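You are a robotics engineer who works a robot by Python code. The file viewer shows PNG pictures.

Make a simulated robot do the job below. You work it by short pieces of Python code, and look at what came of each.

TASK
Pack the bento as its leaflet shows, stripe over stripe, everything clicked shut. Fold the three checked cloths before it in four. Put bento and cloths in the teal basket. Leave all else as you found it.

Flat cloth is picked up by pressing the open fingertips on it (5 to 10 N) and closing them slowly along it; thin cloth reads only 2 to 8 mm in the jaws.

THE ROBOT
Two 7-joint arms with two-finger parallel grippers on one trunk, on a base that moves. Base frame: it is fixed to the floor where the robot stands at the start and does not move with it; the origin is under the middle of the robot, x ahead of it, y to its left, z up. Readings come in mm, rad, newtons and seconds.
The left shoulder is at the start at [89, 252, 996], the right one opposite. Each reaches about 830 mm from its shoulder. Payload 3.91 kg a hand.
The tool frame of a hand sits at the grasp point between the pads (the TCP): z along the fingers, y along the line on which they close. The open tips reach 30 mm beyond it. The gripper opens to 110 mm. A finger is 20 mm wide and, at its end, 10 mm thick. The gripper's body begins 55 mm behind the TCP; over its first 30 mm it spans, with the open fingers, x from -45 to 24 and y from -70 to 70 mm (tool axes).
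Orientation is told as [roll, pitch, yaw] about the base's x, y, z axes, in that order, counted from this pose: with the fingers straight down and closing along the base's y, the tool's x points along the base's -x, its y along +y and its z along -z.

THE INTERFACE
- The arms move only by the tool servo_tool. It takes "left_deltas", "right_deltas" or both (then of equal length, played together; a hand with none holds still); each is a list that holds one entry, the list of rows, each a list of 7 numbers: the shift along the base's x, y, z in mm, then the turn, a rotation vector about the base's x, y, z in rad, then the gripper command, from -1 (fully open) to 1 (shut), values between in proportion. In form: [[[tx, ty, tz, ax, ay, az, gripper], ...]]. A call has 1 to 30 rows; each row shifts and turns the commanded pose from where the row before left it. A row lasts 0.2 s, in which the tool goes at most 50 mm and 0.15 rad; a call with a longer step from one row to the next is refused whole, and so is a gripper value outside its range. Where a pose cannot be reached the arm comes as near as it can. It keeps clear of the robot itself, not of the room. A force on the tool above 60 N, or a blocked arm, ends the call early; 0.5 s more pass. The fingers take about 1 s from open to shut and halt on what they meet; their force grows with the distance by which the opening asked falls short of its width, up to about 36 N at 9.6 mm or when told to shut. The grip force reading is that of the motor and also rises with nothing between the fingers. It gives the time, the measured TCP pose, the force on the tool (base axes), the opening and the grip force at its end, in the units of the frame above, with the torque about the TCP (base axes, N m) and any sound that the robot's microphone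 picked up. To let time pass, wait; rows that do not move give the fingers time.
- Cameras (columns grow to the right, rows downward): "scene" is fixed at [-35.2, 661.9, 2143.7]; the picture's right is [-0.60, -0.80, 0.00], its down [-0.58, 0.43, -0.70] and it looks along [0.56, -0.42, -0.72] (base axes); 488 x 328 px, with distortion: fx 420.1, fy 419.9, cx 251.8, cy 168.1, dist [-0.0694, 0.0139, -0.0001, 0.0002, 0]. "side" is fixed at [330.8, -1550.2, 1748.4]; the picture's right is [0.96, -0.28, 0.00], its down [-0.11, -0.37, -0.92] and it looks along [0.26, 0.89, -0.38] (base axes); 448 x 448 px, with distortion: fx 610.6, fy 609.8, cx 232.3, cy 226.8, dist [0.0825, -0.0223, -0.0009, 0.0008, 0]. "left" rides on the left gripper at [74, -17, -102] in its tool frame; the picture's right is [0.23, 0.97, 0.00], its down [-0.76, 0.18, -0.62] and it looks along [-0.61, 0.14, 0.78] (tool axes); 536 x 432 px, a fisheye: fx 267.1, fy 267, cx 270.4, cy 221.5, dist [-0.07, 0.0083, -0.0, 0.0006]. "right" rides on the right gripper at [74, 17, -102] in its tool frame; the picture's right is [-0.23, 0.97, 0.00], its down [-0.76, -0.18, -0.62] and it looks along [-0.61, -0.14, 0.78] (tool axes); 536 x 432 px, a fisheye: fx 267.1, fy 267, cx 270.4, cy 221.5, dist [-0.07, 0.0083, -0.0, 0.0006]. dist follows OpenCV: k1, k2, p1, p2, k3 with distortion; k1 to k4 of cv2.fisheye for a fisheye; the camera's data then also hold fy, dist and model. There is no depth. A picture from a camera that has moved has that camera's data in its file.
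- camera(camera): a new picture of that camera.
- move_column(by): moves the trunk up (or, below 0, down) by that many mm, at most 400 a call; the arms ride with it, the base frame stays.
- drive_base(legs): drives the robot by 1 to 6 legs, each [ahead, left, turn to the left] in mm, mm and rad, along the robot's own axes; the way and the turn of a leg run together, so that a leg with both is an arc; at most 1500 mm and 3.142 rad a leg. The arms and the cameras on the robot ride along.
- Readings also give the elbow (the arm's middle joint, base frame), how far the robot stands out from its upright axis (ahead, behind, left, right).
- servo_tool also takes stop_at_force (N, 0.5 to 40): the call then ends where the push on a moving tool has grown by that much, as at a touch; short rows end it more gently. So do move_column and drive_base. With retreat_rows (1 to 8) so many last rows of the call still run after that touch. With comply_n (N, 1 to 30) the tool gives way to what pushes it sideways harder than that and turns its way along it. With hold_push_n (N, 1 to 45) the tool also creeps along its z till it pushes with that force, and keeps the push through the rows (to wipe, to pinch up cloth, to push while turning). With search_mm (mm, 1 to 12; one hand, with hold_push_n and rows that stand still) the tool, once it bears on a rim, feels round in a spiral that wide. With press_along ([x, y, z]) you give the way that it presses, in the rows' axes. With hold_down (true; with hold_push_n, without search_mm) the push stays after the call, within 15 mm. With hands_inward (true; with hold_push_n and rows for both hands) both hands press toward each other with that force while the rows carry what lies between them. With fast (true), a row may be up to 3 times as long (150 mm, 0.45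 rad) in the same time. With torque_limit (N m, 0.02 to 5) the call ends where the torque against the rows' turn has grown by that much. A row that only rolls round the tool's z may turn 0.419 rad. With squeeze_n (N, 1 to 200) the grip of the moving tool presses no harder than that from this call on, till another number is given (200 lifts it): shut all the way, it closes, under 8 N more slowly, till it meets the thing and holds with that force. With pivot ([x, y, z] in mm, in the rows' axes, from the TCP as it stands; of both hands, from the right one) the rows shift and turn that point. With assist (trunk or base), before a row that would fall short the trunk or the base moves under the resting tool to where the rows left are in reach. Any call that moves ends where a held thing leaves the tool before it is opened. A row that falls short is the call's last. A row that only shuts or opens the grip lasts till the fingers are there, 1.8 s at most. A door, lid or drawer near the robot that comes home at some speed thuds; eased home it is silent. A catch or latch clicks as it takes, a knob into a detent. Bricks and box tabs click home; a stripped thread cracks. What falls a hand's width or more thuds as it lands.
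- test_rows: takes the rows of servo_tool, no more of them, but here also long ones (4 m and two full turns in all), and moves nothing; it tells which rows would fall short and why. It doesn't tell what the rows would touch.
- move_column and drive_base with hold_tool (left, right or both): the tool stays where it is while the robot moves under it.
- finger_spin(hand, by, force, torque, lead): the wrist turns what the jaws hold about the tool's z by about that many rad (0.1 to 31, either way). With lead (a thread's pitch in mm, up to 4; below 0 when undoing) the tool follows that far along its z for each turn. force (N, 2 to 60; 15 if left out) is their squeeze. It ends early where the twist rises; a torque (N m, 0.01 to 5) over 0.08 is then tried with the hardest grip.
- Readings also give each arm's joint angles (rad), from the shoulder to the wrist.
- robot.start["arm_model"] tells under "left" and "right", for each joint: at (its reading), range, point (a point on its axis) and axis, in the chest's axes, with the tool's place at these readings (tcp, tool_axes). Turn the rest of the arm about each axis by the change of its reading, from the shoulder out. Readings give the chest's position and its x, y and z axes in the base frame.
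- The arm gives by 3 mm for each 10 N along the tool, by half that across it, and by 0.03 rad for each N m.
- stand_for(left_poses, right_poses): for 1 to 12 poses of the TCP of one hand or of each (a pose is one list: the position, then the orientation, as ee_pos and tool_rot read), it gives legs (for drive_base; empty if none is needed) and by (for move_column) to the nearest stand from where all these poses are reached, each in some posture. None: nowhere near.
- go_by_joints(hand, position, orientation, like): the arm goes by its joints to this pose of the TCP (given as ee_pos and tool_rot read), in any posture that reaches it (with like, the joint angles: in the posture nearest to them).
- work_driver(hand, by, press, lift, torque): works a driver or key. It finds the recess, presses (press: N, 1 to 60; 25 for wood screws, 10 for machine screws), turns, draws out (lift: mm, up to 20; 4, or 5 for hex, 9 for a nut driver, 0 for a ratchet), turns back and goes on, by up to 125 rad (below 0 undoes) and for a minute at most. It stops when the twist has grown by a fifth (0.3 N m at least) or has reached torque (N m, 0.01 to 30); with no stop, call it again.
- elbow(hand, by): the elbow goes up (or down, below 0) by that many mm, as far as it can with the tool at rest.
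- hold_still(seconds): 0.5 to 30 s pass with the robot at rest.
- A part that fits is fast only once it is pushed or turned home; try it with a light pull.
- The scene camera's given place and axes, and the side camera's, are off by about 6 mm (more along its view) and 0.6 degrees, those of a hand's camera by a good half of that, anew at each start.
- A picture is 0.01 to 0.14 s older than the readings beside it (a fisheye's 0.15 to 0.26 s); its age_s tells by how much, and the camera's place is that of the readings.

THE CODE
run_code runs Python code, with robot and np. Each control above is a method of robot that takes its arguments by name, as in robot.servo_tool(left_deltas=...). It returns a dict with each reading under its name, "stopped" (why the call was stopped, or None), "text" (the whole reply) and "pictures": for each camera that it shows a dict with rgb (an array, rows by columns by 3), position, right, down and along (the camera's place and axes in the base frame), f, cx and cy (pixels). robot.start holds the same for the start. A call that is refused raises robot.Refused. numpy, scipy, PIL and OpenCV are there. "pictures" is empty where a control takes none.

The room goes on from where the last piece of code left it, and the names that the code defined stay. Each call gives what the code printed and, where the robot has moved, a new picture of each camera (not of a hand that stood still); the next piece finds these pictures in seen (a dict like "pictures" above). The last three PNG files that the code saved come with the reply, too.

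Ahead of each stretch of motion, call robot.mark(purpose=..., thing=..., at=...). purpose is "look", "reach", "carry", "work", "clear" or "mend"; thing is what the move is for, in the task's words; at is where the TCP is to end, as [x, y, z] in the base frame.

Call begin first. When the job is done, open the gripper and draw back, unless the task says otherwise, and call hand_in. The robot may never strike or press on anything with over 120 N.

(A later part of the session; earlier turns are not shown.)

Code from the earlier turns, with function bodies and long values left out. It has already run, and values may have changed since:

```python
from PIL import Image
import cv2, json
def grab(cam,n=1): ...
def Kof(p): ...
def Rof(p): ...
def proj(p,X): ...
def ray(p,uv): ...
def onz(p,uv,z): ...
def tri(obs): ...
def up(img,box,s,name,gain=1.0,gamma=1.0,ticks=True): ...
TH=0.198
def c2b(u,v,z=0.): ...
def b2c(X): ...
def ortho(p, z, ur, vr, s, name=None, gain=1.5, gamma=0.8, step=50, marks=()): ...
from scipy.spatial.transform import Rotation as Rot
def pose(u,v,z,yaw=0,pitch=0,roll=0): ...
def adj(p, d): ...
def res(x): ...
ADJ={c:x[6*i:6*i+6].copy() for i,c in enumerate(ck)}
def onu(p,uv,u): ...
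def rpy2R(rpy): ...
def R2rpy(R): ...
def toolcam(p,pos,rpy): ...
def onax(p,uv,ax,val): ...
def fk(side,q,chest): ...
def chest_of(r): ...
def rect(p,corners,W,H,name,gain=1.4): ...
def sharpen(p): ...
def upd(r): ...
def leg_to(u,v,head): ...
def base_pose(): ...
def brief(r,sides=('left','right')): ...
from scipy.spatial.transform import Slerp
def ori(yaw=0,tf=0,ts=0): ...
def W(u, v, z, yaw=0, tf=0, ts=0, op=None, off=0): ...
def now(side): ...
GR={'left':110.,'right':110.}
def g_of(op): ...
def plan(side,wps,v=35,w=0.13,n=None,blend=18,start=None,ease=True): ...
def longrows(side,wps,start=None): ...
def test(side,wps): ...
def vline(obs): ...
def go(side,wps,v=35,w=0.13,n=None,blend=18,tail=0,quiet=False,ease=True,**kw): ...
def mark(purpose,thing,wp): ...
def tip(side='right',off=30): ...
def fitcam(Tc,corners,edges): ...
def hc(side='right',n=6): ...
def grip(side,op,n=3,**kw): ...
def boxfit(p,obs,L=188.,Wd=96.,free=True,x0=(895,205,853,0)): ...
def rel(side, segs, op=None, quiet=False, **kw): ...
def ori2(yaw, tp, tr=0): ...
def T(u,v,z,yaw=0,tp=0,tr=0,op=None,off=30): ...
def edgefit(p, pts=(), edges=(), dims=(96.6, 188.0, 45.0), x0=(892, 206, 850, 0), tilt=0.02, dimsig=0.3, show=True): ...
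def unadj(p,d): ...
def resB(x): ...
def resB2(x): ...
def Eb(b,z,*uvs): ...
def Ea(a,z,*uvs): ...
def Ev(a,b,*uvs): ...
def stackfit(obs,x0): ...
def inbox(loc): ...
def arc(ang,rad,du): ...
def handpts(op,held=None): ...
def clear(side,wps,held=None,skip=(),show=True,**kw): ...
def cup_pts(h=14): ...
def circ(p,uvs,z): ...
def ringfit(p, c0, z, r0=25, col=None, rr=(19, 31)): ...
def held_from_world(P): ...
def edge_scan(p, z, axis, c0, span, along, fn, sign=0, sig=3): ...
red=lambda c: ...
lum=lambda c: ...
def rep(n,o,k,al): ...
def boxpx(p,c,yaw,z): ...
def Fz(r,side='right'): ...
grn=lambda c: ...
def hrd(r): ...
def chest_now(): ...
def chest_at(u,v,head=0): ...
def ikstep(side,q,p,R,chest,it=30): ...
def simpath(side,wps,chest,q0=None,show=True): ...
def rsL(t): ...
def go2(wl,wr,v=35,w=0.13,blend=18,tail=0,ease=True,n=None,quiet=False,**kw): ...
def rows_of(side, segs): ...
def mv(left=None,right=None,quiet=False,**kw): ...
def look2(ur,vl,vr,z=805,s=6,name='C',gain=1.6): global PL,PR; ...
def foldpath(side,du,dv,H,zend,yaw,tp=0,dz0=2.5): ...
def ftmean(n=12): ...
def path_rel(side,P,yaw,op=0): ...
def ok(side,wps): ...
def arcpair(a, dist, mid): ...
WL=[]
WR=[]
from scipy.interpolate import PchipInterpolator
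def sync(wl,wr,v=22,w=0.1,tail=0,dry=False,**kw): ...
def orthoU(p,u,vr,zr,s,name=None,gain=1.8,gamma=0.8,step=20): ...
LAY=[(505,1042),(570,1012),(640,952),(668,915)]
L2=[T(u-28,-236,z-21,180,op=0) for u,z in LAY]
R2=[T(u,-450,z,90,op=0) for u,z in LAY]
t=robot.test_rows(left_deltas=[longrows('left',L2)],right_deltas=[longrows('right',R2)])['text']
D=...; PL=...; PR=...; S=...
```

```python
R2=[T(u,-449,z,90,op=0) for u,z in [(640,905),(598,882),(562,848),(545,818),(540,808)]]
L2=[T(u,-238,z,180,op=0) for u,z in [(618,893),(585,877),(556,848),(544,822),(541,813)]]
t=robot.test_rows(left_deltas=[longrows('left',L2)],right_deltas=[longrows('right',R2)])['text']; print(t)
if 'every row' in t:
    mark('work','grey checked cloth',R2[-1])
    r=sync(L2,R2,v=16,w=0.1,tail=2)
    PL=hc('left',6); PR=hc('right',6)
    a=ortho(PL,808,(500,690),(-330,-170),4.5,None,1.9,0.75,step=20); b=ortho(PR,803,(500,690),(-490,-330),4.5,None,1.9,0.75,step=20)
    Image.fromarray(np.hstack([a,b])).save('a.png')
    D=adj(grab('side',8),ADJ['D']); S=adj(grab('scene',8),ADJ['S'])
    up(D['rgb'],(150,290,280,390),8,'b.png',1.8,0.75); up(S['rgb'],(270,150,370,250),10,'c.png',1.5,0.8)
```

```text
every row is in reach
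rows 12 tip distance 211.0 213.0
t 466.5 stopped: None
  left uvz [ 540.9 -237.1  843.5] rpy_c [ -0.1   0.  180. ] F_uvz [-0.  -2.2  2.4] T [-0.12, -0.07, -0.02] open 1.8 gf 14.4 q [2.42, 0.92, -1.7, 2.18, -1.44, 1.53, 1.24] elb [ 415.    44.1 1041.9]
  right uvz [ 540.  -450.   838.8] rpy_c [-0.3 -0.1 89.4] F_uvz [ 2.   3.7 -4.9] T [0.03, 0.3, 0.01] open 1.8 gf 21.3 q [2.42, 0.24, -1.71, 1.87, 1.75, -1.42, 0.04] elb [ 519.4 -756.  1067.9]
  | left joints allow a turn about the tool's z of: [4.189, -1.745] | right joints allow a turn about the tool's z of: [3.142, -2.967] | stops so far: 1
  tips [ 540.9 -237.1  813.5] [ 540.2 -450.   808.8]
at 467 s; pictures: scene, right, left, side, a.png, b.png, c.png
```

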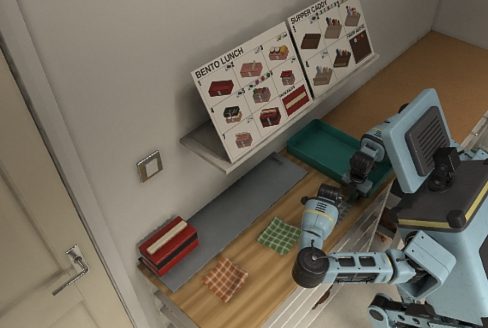

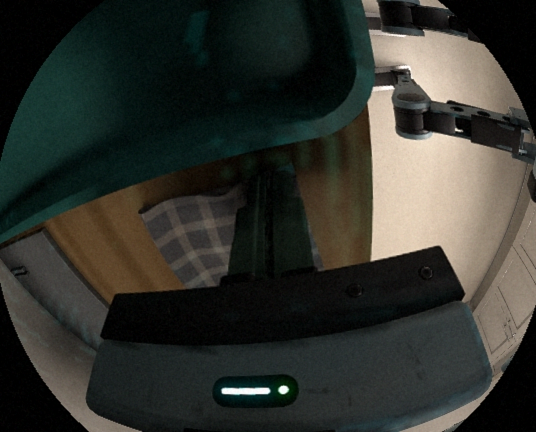

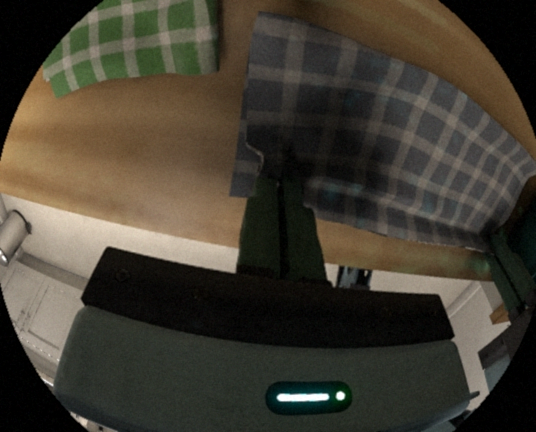

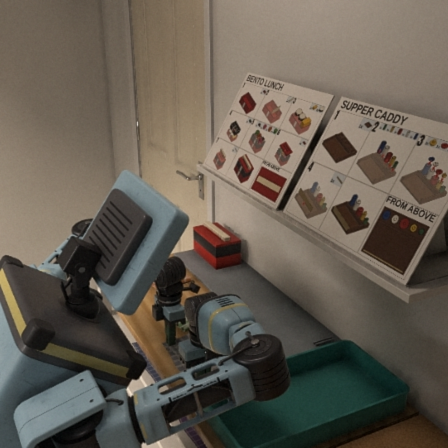

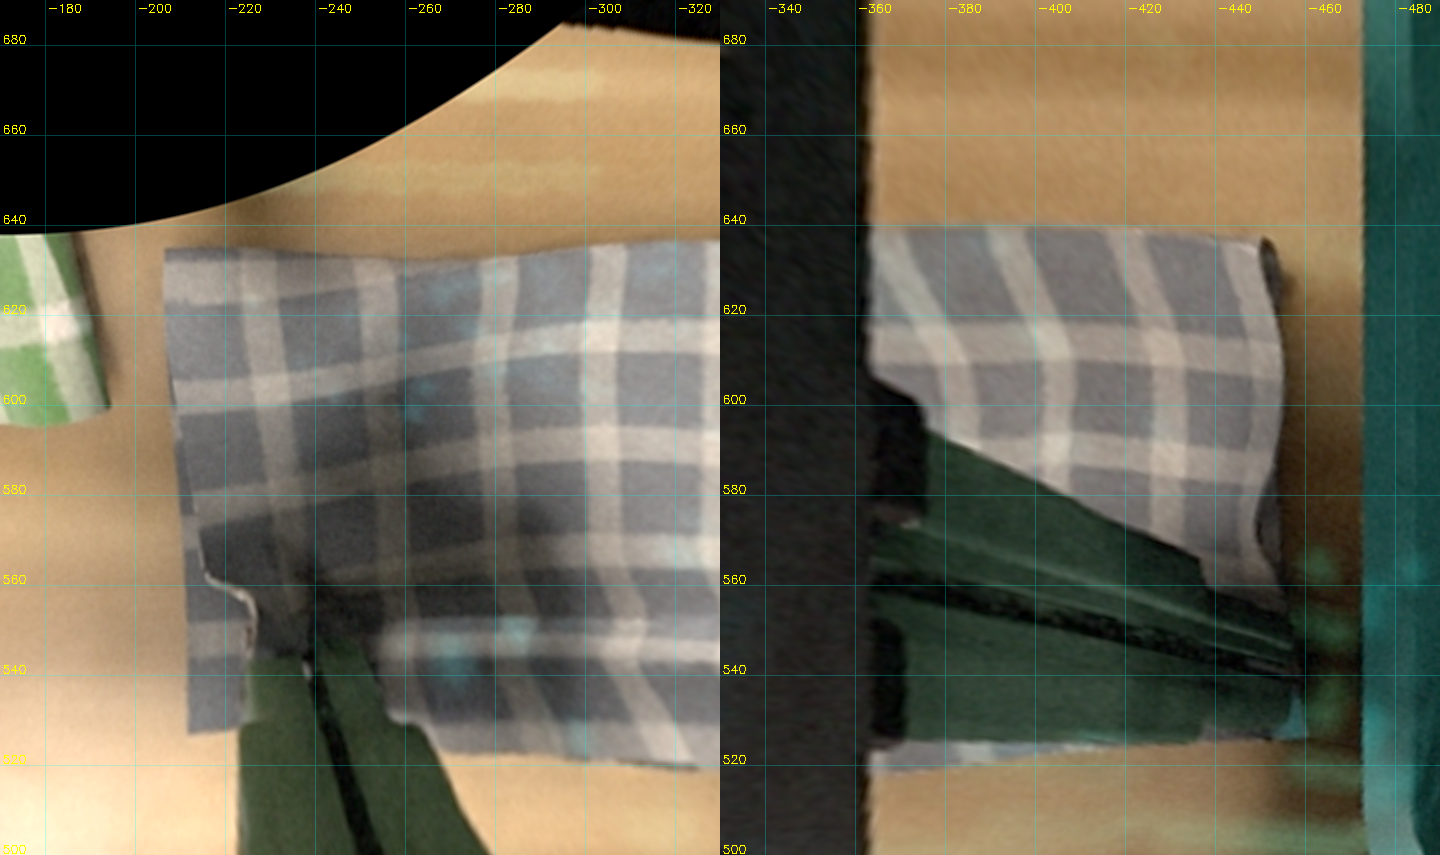

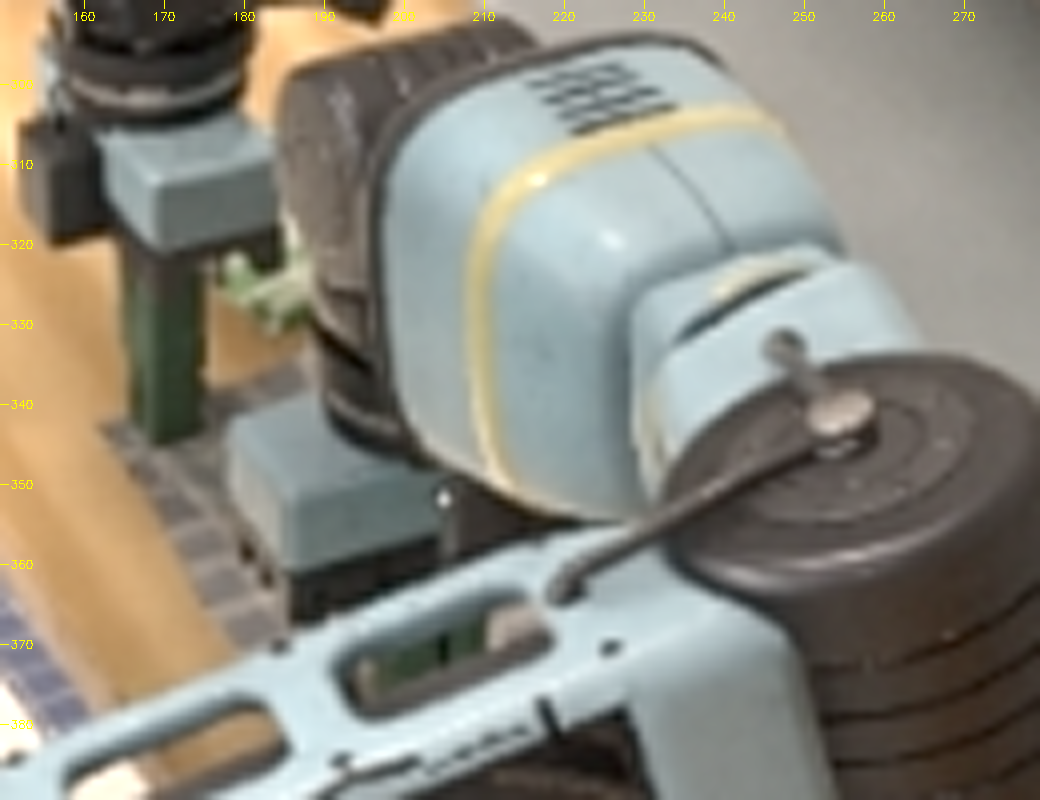

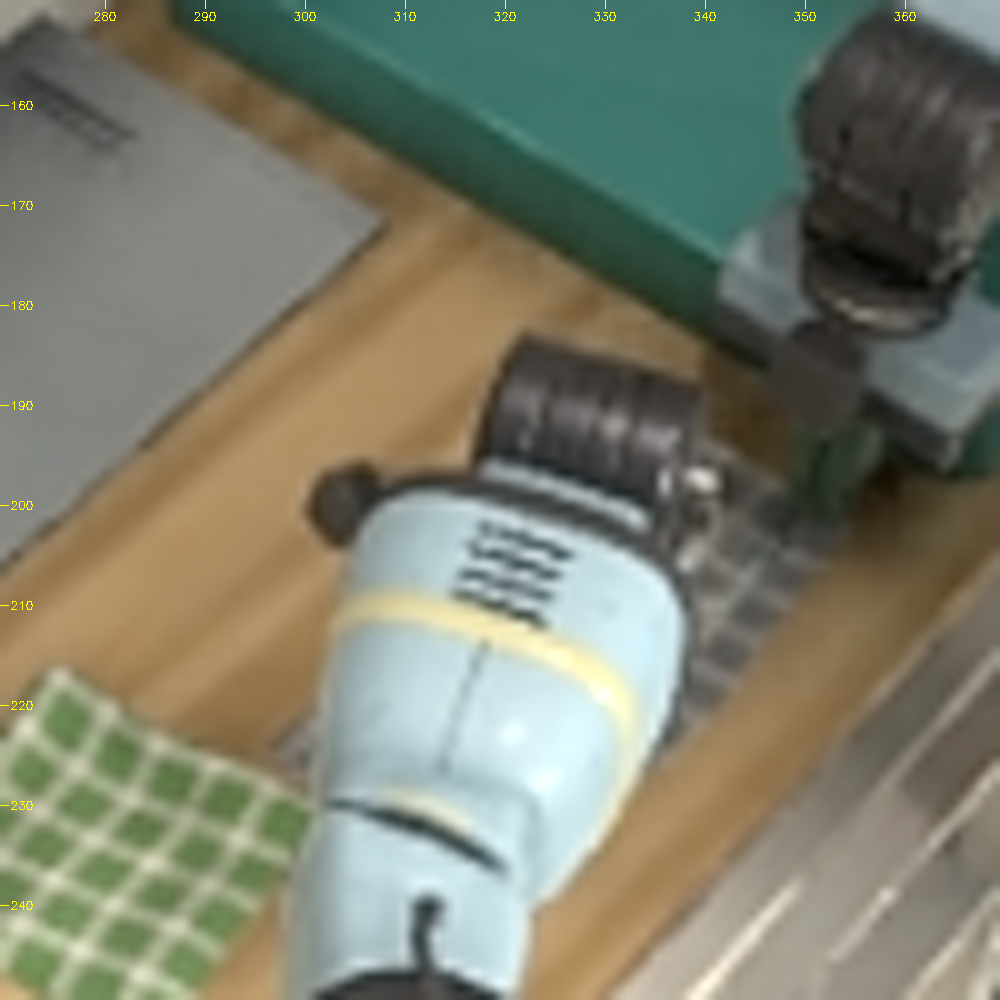

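```python
mark('clear','grey checked cloth',T(542,-449,850,90))
GR['left']=3;GR['right']=3
r=mv([(0,0,0,1,7),(0,1,1,3,26),(0,2,12,1,30),(0,2,25,1,32),(0,0,0,2,32)],[(2,0,0,1,7),(0,0,2,3,26),(-3,0,12,1,30),(0,2,25,1,34),(0,0,0,2,34)])
PL=hc('left',6); PR=hc('right',6)
a=ortho(PL,808,(490,680),(-350,-180),4.2,None,1.9,0.75,step=20); b=ortho(PR,803,(490,680),(-490,-330),4.2,None,1.9,0.75,step=20)
Image.fromarray(np.hstack([a,b])).save('a.png')
S=adj(grab('scene',8),ADJ['S']); up(S['rgb'],(280,160,380,260),10,'c.png',1.5,0.8)
```

```text
t 468.4 None []
   left tip [ 541.2 -230.9  850.6] F [-0.1  0.2  0. ] T [-0.02, -0.02, 0.0] open 32.8 gf 0.0
   right tip [ 539.7 -449.1  848. ] F [ 1.8  0.9 -5.1] T [-0.08, 0.3, 0.0] open 33.8 gf 0.0
at 468 s; pictures: scene, right, left, side, a.png, c.png
```

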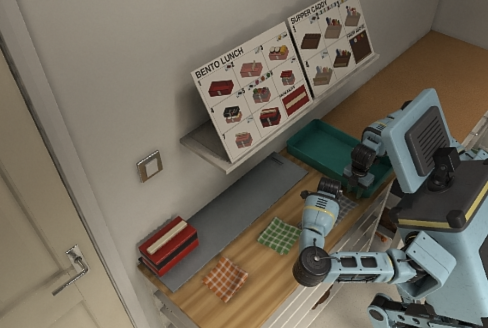

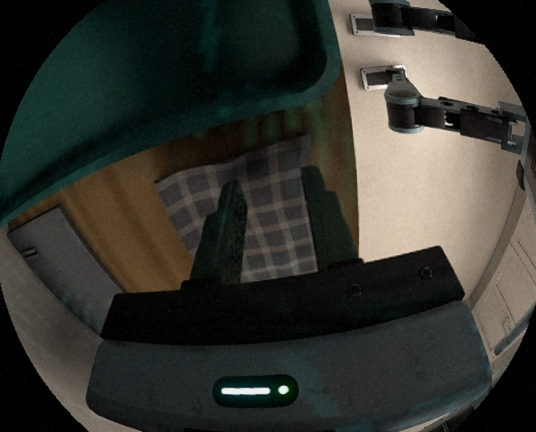

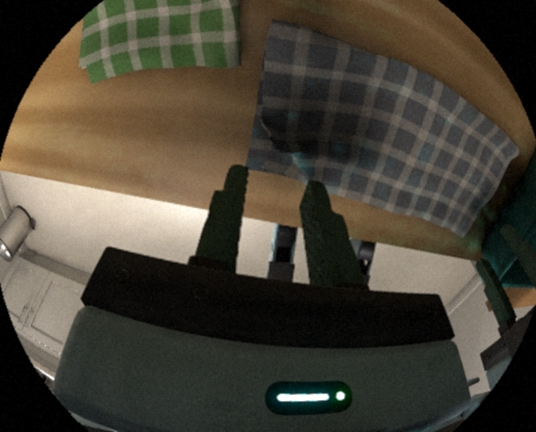

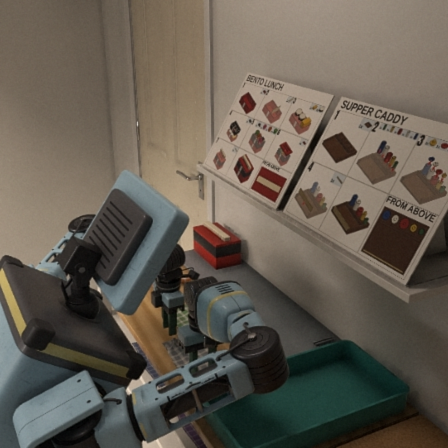

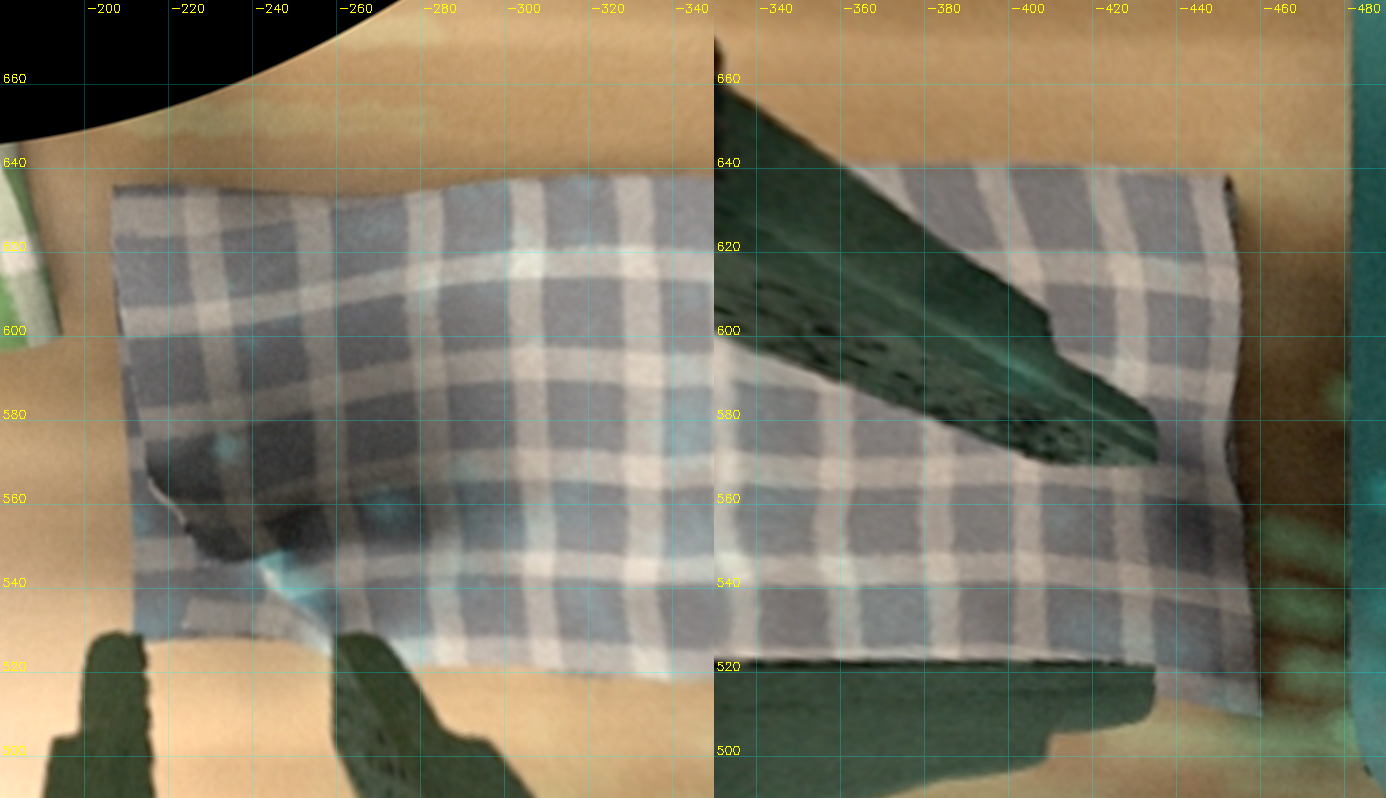

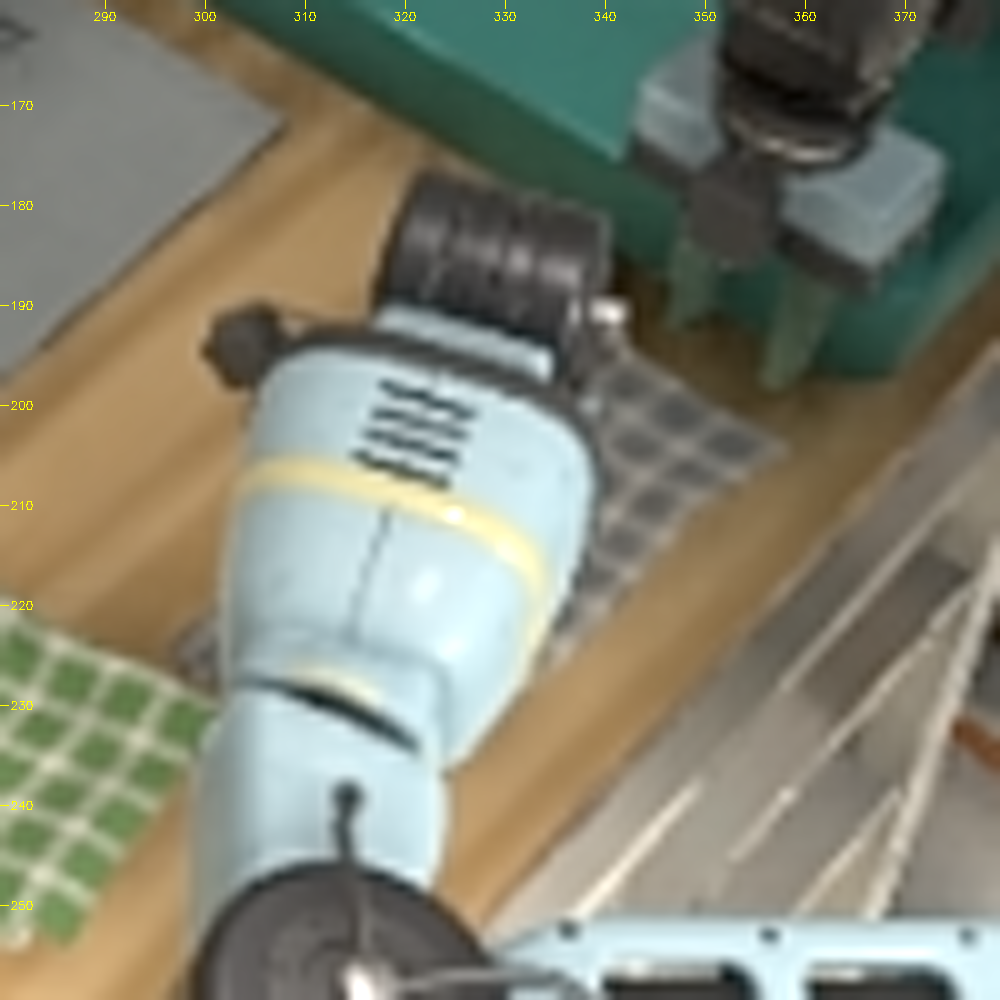

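```python
PL=hc('left',14); up(PL['rgb'],(235,85,365,195),9,'a.png',3.0,0.7)
D=adj(grab('side',10),ADJ['D']); up(D['rgb'],(150,315,215,375),15,'b.png',2.2,0.75)
```

```text
at 468 s; pictures: a.png, b.png
```

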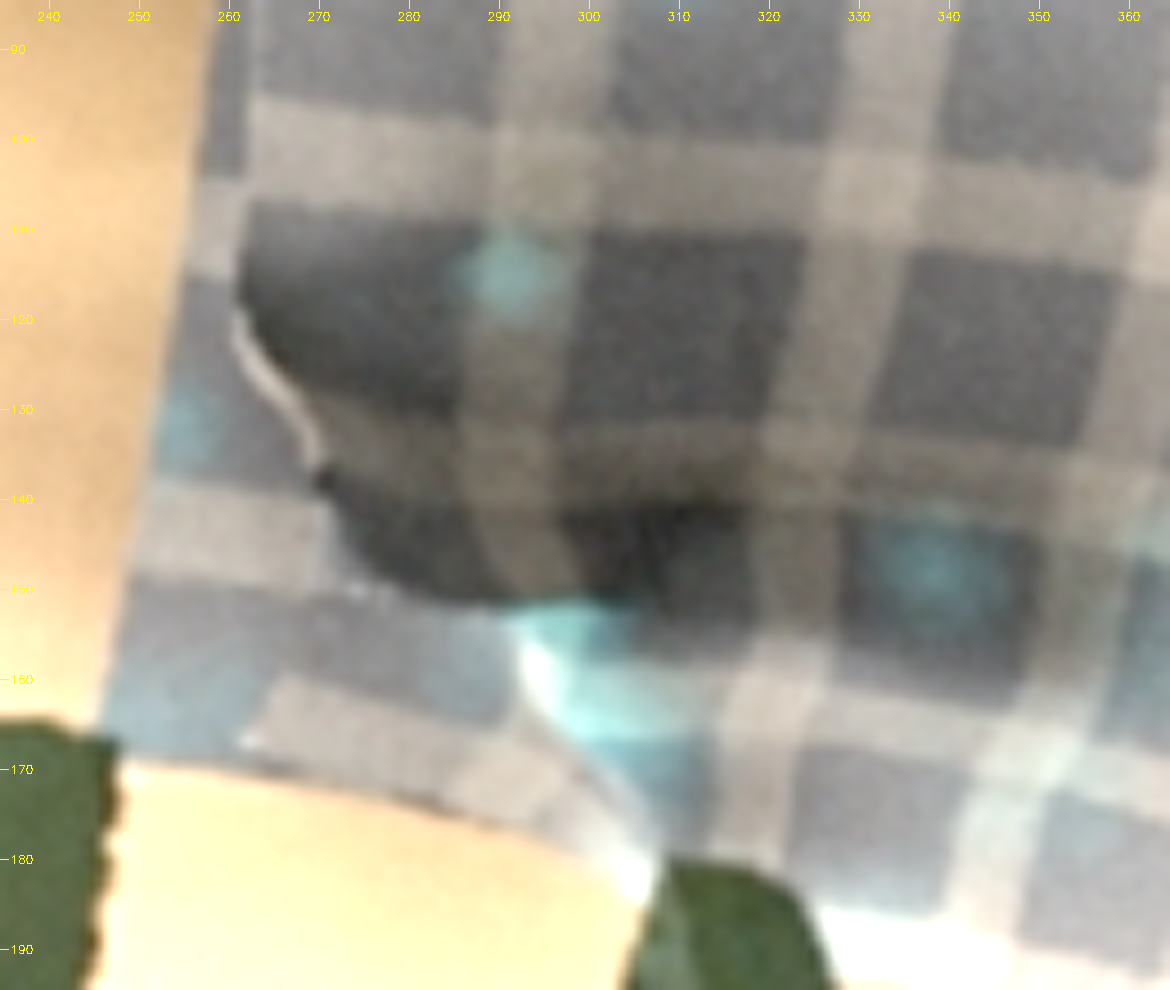

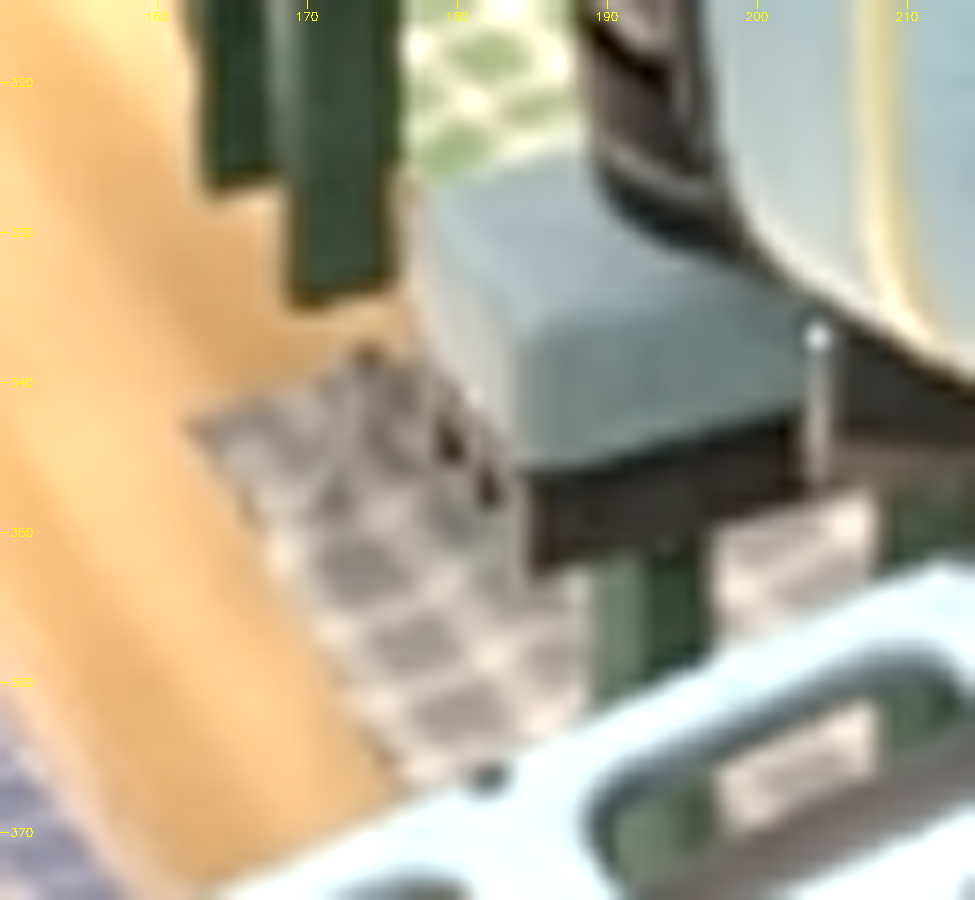

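```python
mark('reach','grey checked cloth',T(578,-336,830,0))
leg=leg_to(108,-322,0); print(leg)
r=upd(robot.drive_base(legs=[leg])); print(r['stopped'],b2c([*base_pose()[:2],0]),base_pose()[2]-TH,tip('left'),tip('right'))
wr=[T(560,-328,848,45,op=44),T(578,-336,830,0,op=44)]
wl=[T(565,-70,880,150,op=32),T(600,-20,910,120,op=32)]
if ok('left',wl) and ok('right',wr):
    r=sync(wl,wr,v=30,w=0.13,tail=2)
    PR=hc('right',8)
    ortho(PR,803,(490,670),(-490,-190),4.5,'a.png',1.6,0.8,step=10,marks=[tip()[:2]]);
```

```text
[0.9645276005181016, 132.3071119156594, -0.005999999999999978]
None [ 110.6 -322.7    0. ] -0.0030000000000000027 [543.8 -99.9 849.8] [ 540.9 -317.8  847.9]
rows 13 tip distance 218.0 327.0
t 473.3 stopped: None
  left uvz [599.9 -21.2 940.6] rpy_c [ -0.2   0.  120. ] F_uvz [-0.  -0.6 -0.2] T [0.07, -0.0, 0.0] open 32.8 gf 0.0 q [2.48, 1.01, -1.53, 1.88, -1.34, 1.79, -0.14] elb [ 392.1  194.6 1057.1]
  right uvz [ 577.9 -336.9  859.6] rpy_c [-0.  -0.3 -0.2] F_uvz [ 0.4 -0.1 -0.1] T [0.03, 0.06, -0.01] open 42.9 gf 0.0 q [2.54, 0.26, -1.81, 1.77, 1.87, -1.36, 1.44] elb [ 507.5 -633.2 1103.1]
  | left joints allow a turn about the tool's z of: [2.793, -3.142] | right joints allow a turn about the tool's z of: [1.745, -4.363] | stops so far: 1
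  tips [600.  -21.2 910.6] [ 578.1 -336.9  829.6]
at 473 s; pictures: scene, right, left, side, a.png
```

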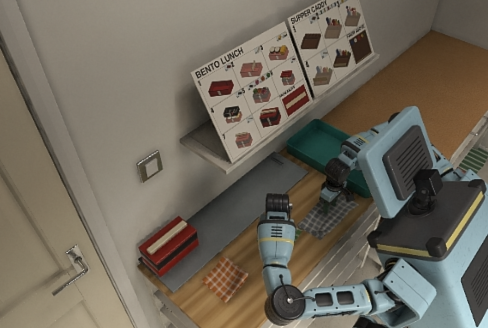

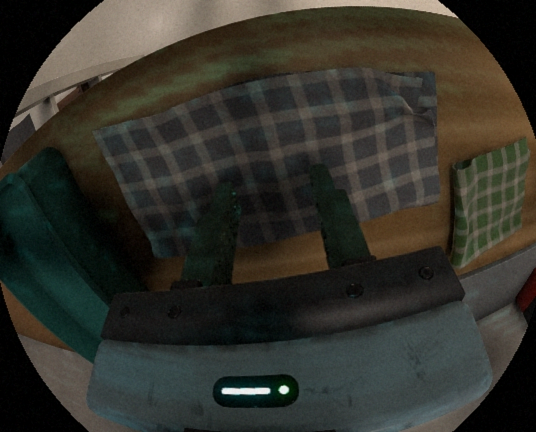

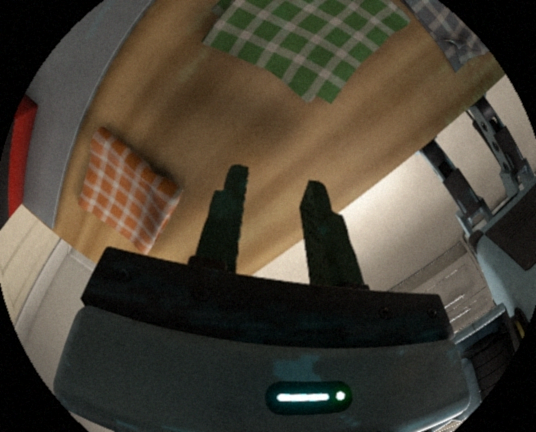

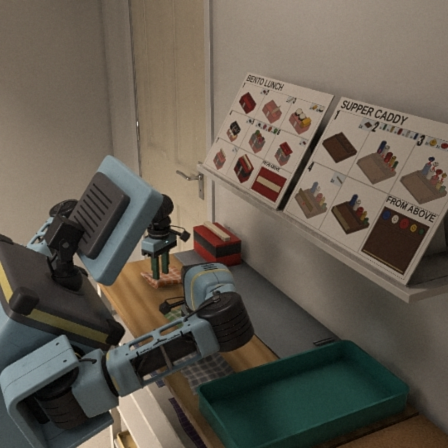

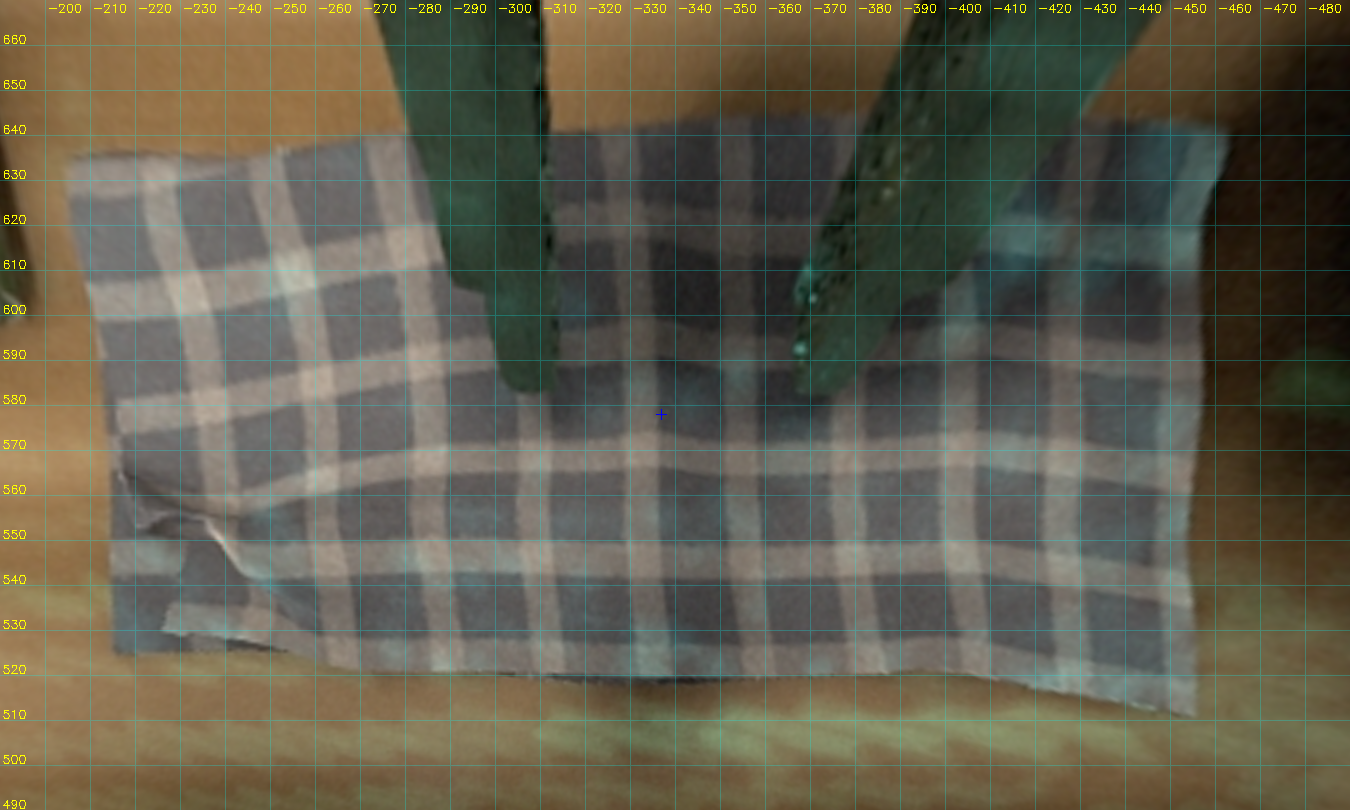

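```python
mark('reach','grey checked cloth',T(578,-335,802,2))
r=mv(right=[(0,1.3,-21,2,None,(0,0,2.2)),(0,0,-12,5,None)],stop_at_force=3)
if r['stopped'] and tip()[2]<808:
    mark('work','grey checked cloth',T(578,-335,930,2))
    r=mv(right=[(0,0,0,3,None),(0,0,0,10,0),(0,0,0,2,0)],hold_push_n=7)
    PR=hc('right',10); up(PR['rgb'],(130,10,430,260),3.8,'a.png',2.6,0.7)
```

```text
t 475.9 stopped in row 7 (right hand): the force on the tool changed by as much as was asked; the commanded pose now lies on the row's line, as far along as the tool got []
   right tip [ 578.2 -336.   800.5] F [ 0.1 -0.2  0.8] T [-0.01, -0.02, 0.01] open 42.9 gf 0.0
t 480.5 None []
   right tip [ 578.1 -335.   800.3] F [-0.5 -1.2  8.7] T [-0.07, 0.0, 0.0] open 2.1 gf 36.1
at 481 s; pictures: scene, right, side, a.png
```

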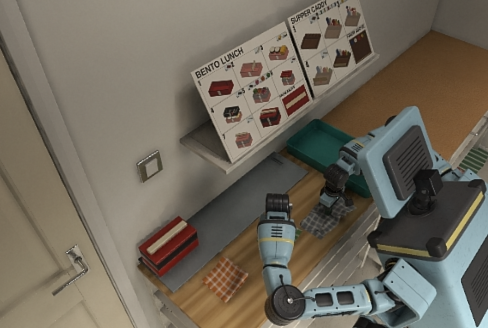

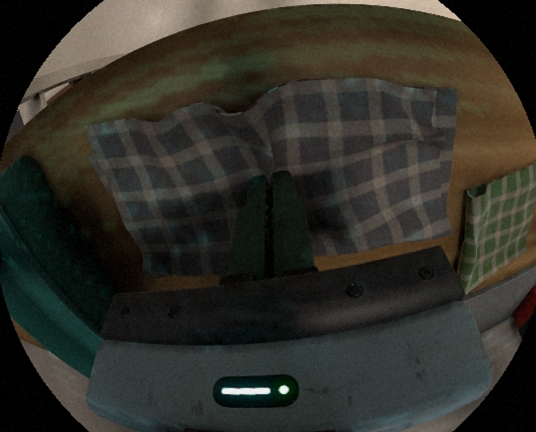

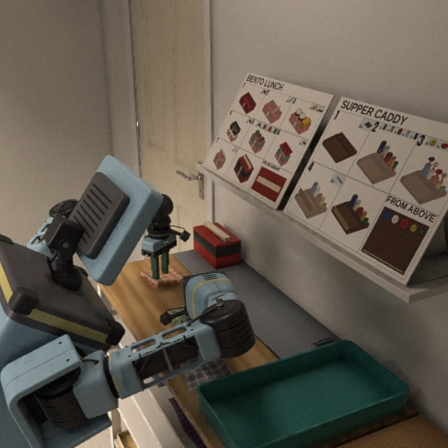

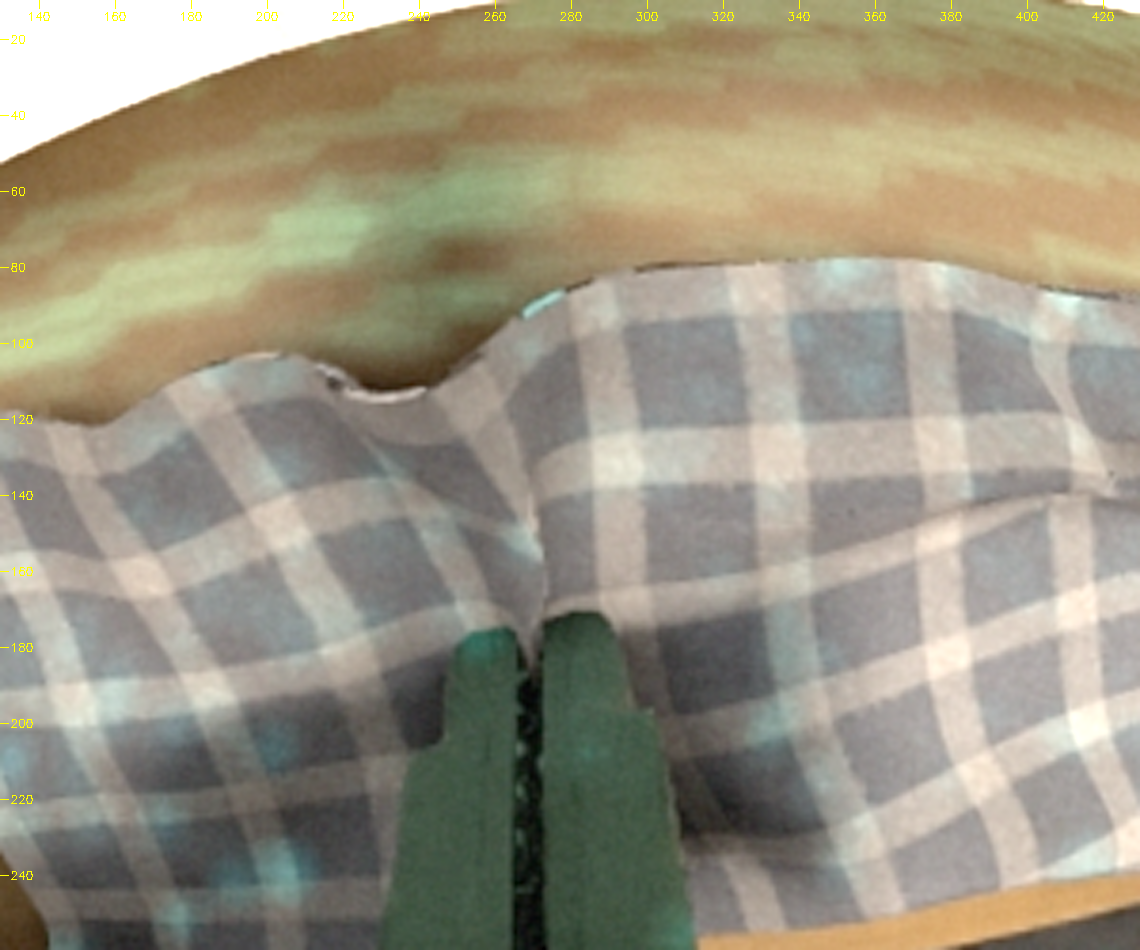

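```python
t=tip()
wr=[T(t[0],t[1],t[2]+20,2,op=0),T(t[0],t[1],t[2]+70,2,op=0)]
r=go('right',wr,v=18,blend=10,tail=3)
PR=hc('right',10); up(PR['rgb'],(130,10,430,260),3.8,'a.png',2.4,0.7)
S=adj(grab('scene',8),ADJ['S']); up(S['rgb'],(290,165,370,245),12,'c.png',1.5,0.8)
D=adj(grab('side',10),ADJ['D']); up(D['rgb'],(160,320,240,400),12,'b.png',2.2,0.75)
```

```text
t 482.4 stopped: None
  right uvz [ 577.8 -335.6  896.3] rpy_c [-0.5  0.1  2.2] F_uvz [-0.1 -0.2 -0.5] T [-0.0, -0.02, 0.0] open 1.8 gf 36.6 q [2.58, 0.26, -1.75, 1.73, 1.92, -1.45, 1.38] elb [ 502.5 -632.  1116.1]
  | right joints allow a turn about the tool's z of: [1.745, -4.363] | stops so far: 1
at 482 s; pictures: scene, right, side, a.png, c.png, b.png
```

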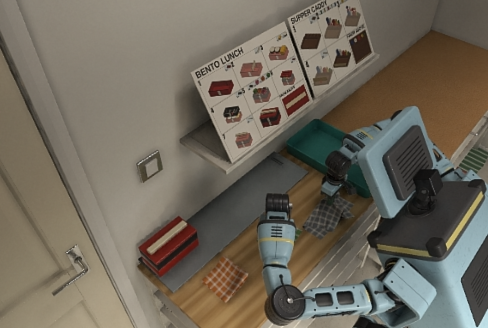

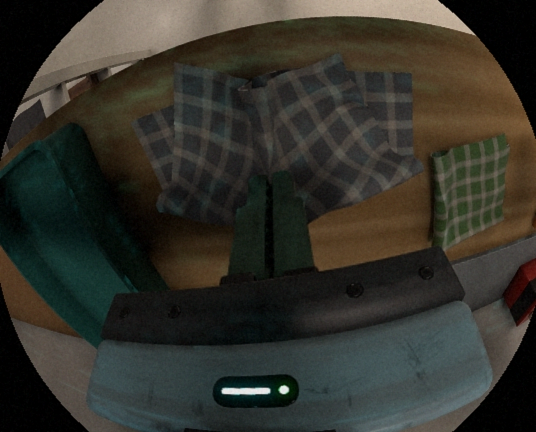

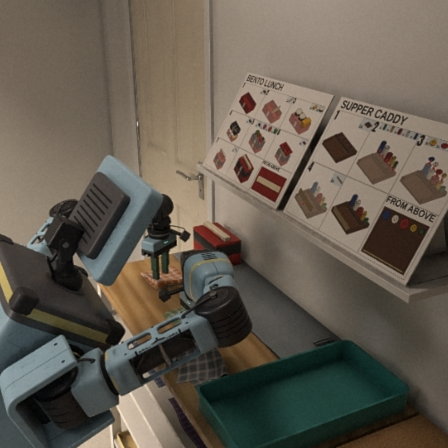

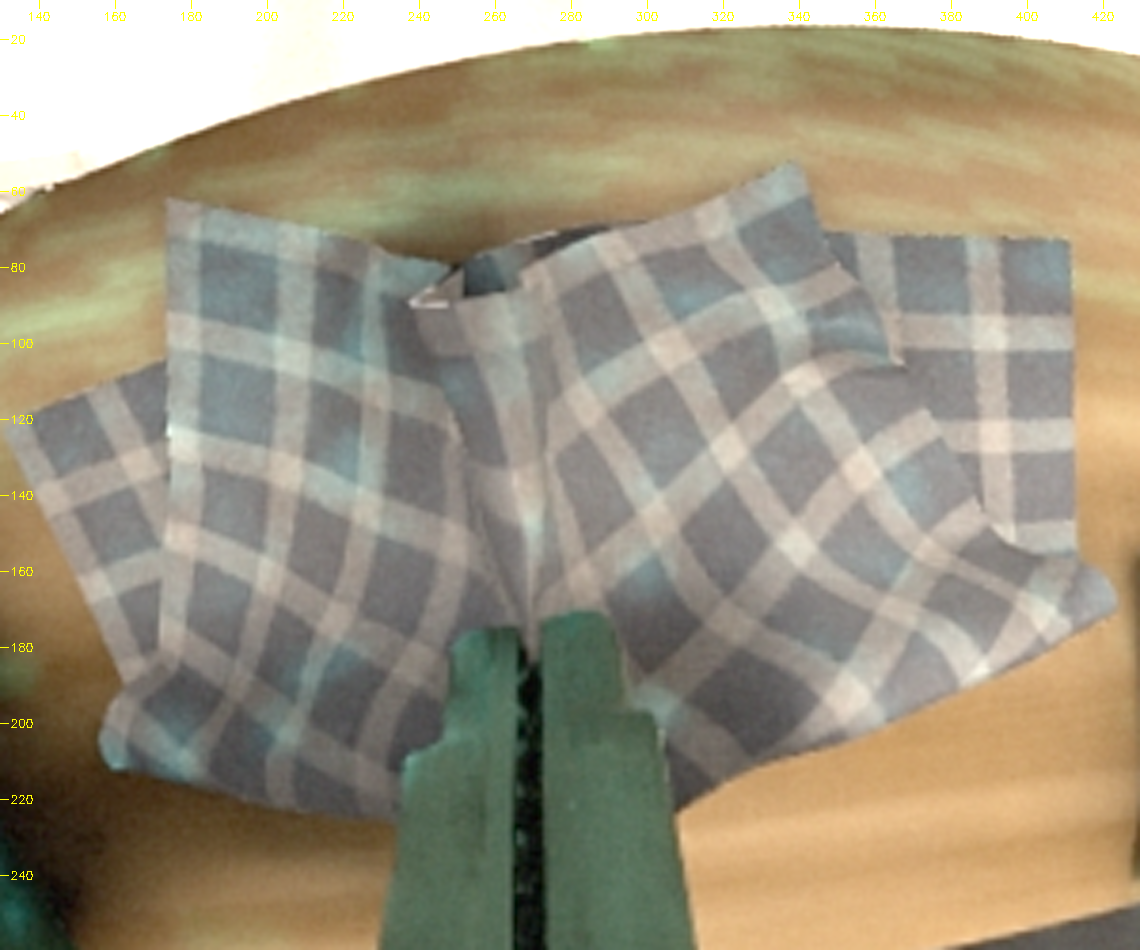

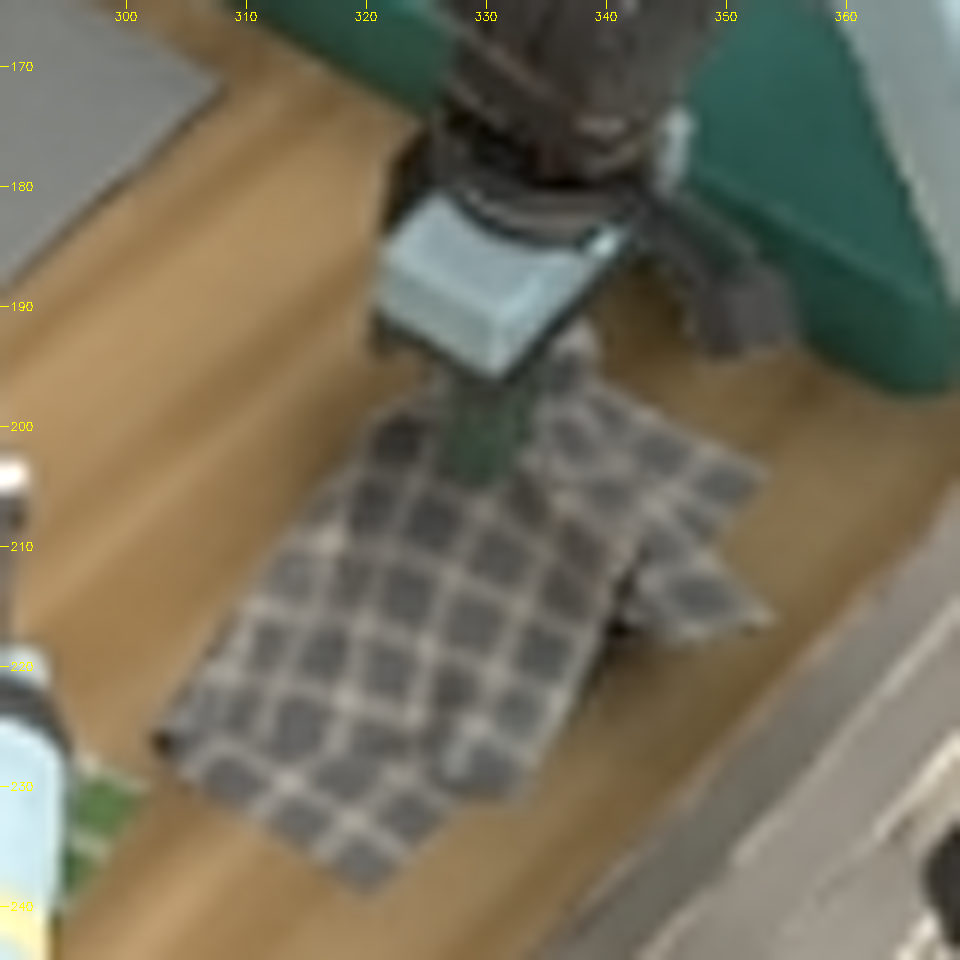

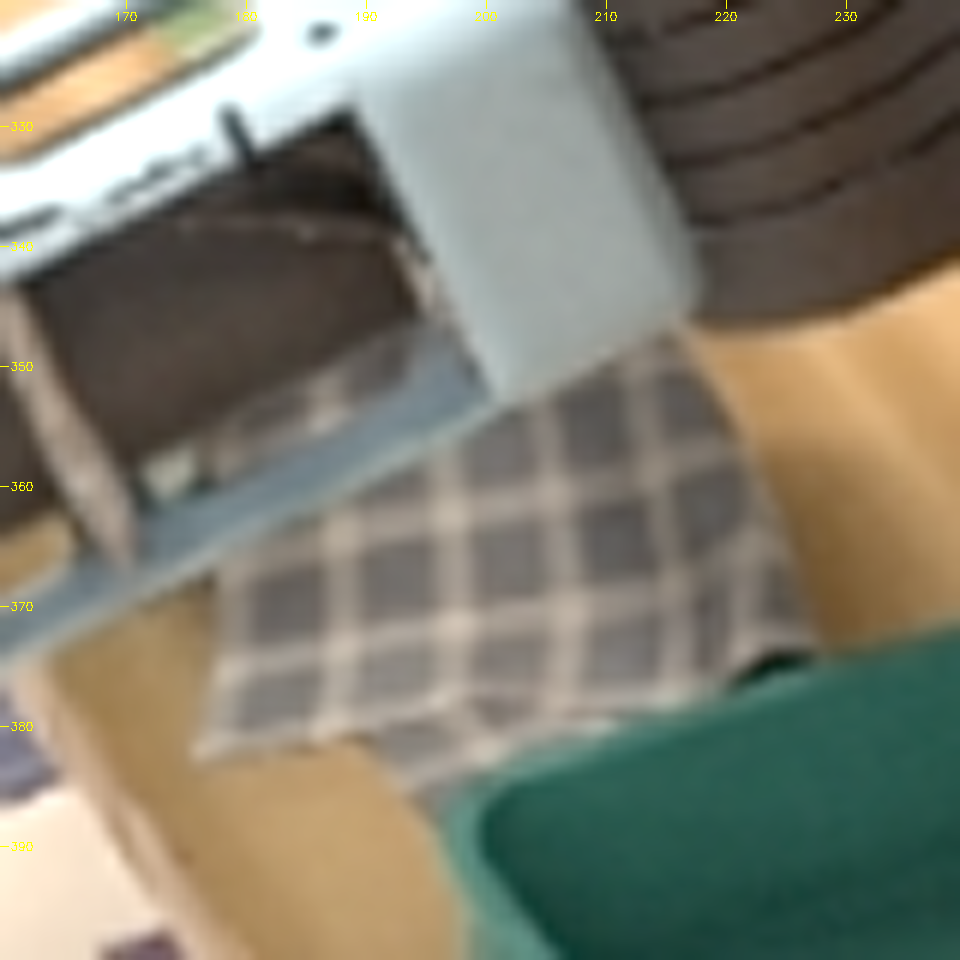

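```python
PL=hc('left',8)
ortho(PR,803,(470,680),(-480,-190),4.5,'a.png',2.2,0.75,step=10)
for nm,o in [('topL',[(PR,(339,53)),(S,(333,231.5))]),('topR',[(PR,(174,62)),(S,(354,216)),(D,(176,382.5))]),('lowL',[(PR,(411,73)),(S,(320,238.5))]),('lowR',[(PR,(131,120)),(S,(353.5,204))]),('creaseL',[(PR,(422,168)),(S,(302,226))])]:
    X,e=tri(o); print(nm,b2c(X),e)
up(PL['rgb'],(380,0,536,130),7,'b.png',2.0,0.75)
```

```text
topL [ 510.6 -275.4  803.2] [array([-0.1, -0.2]), array([-0., -0.])]
topR [ 491.2 -394.1  802.8] [array([-1.7, -1. ]), array([-0.4,  0. ]), array([ 0., -0.])]
lowL [ 528.5 -215.8  801.9] [array([0.5, 1.6]), array([0.3, 0.2])]
lowR [ 524.5 -442.7  807.6] [array([-1.2, -0.4]), array([-0.3,  0.1])]
creaseL [ 611.5 -209.4  813.6] [array([-0. ,  1.9]), array([0.2, 0.4])]
at 482 s; pictures: a.png, b.png
```

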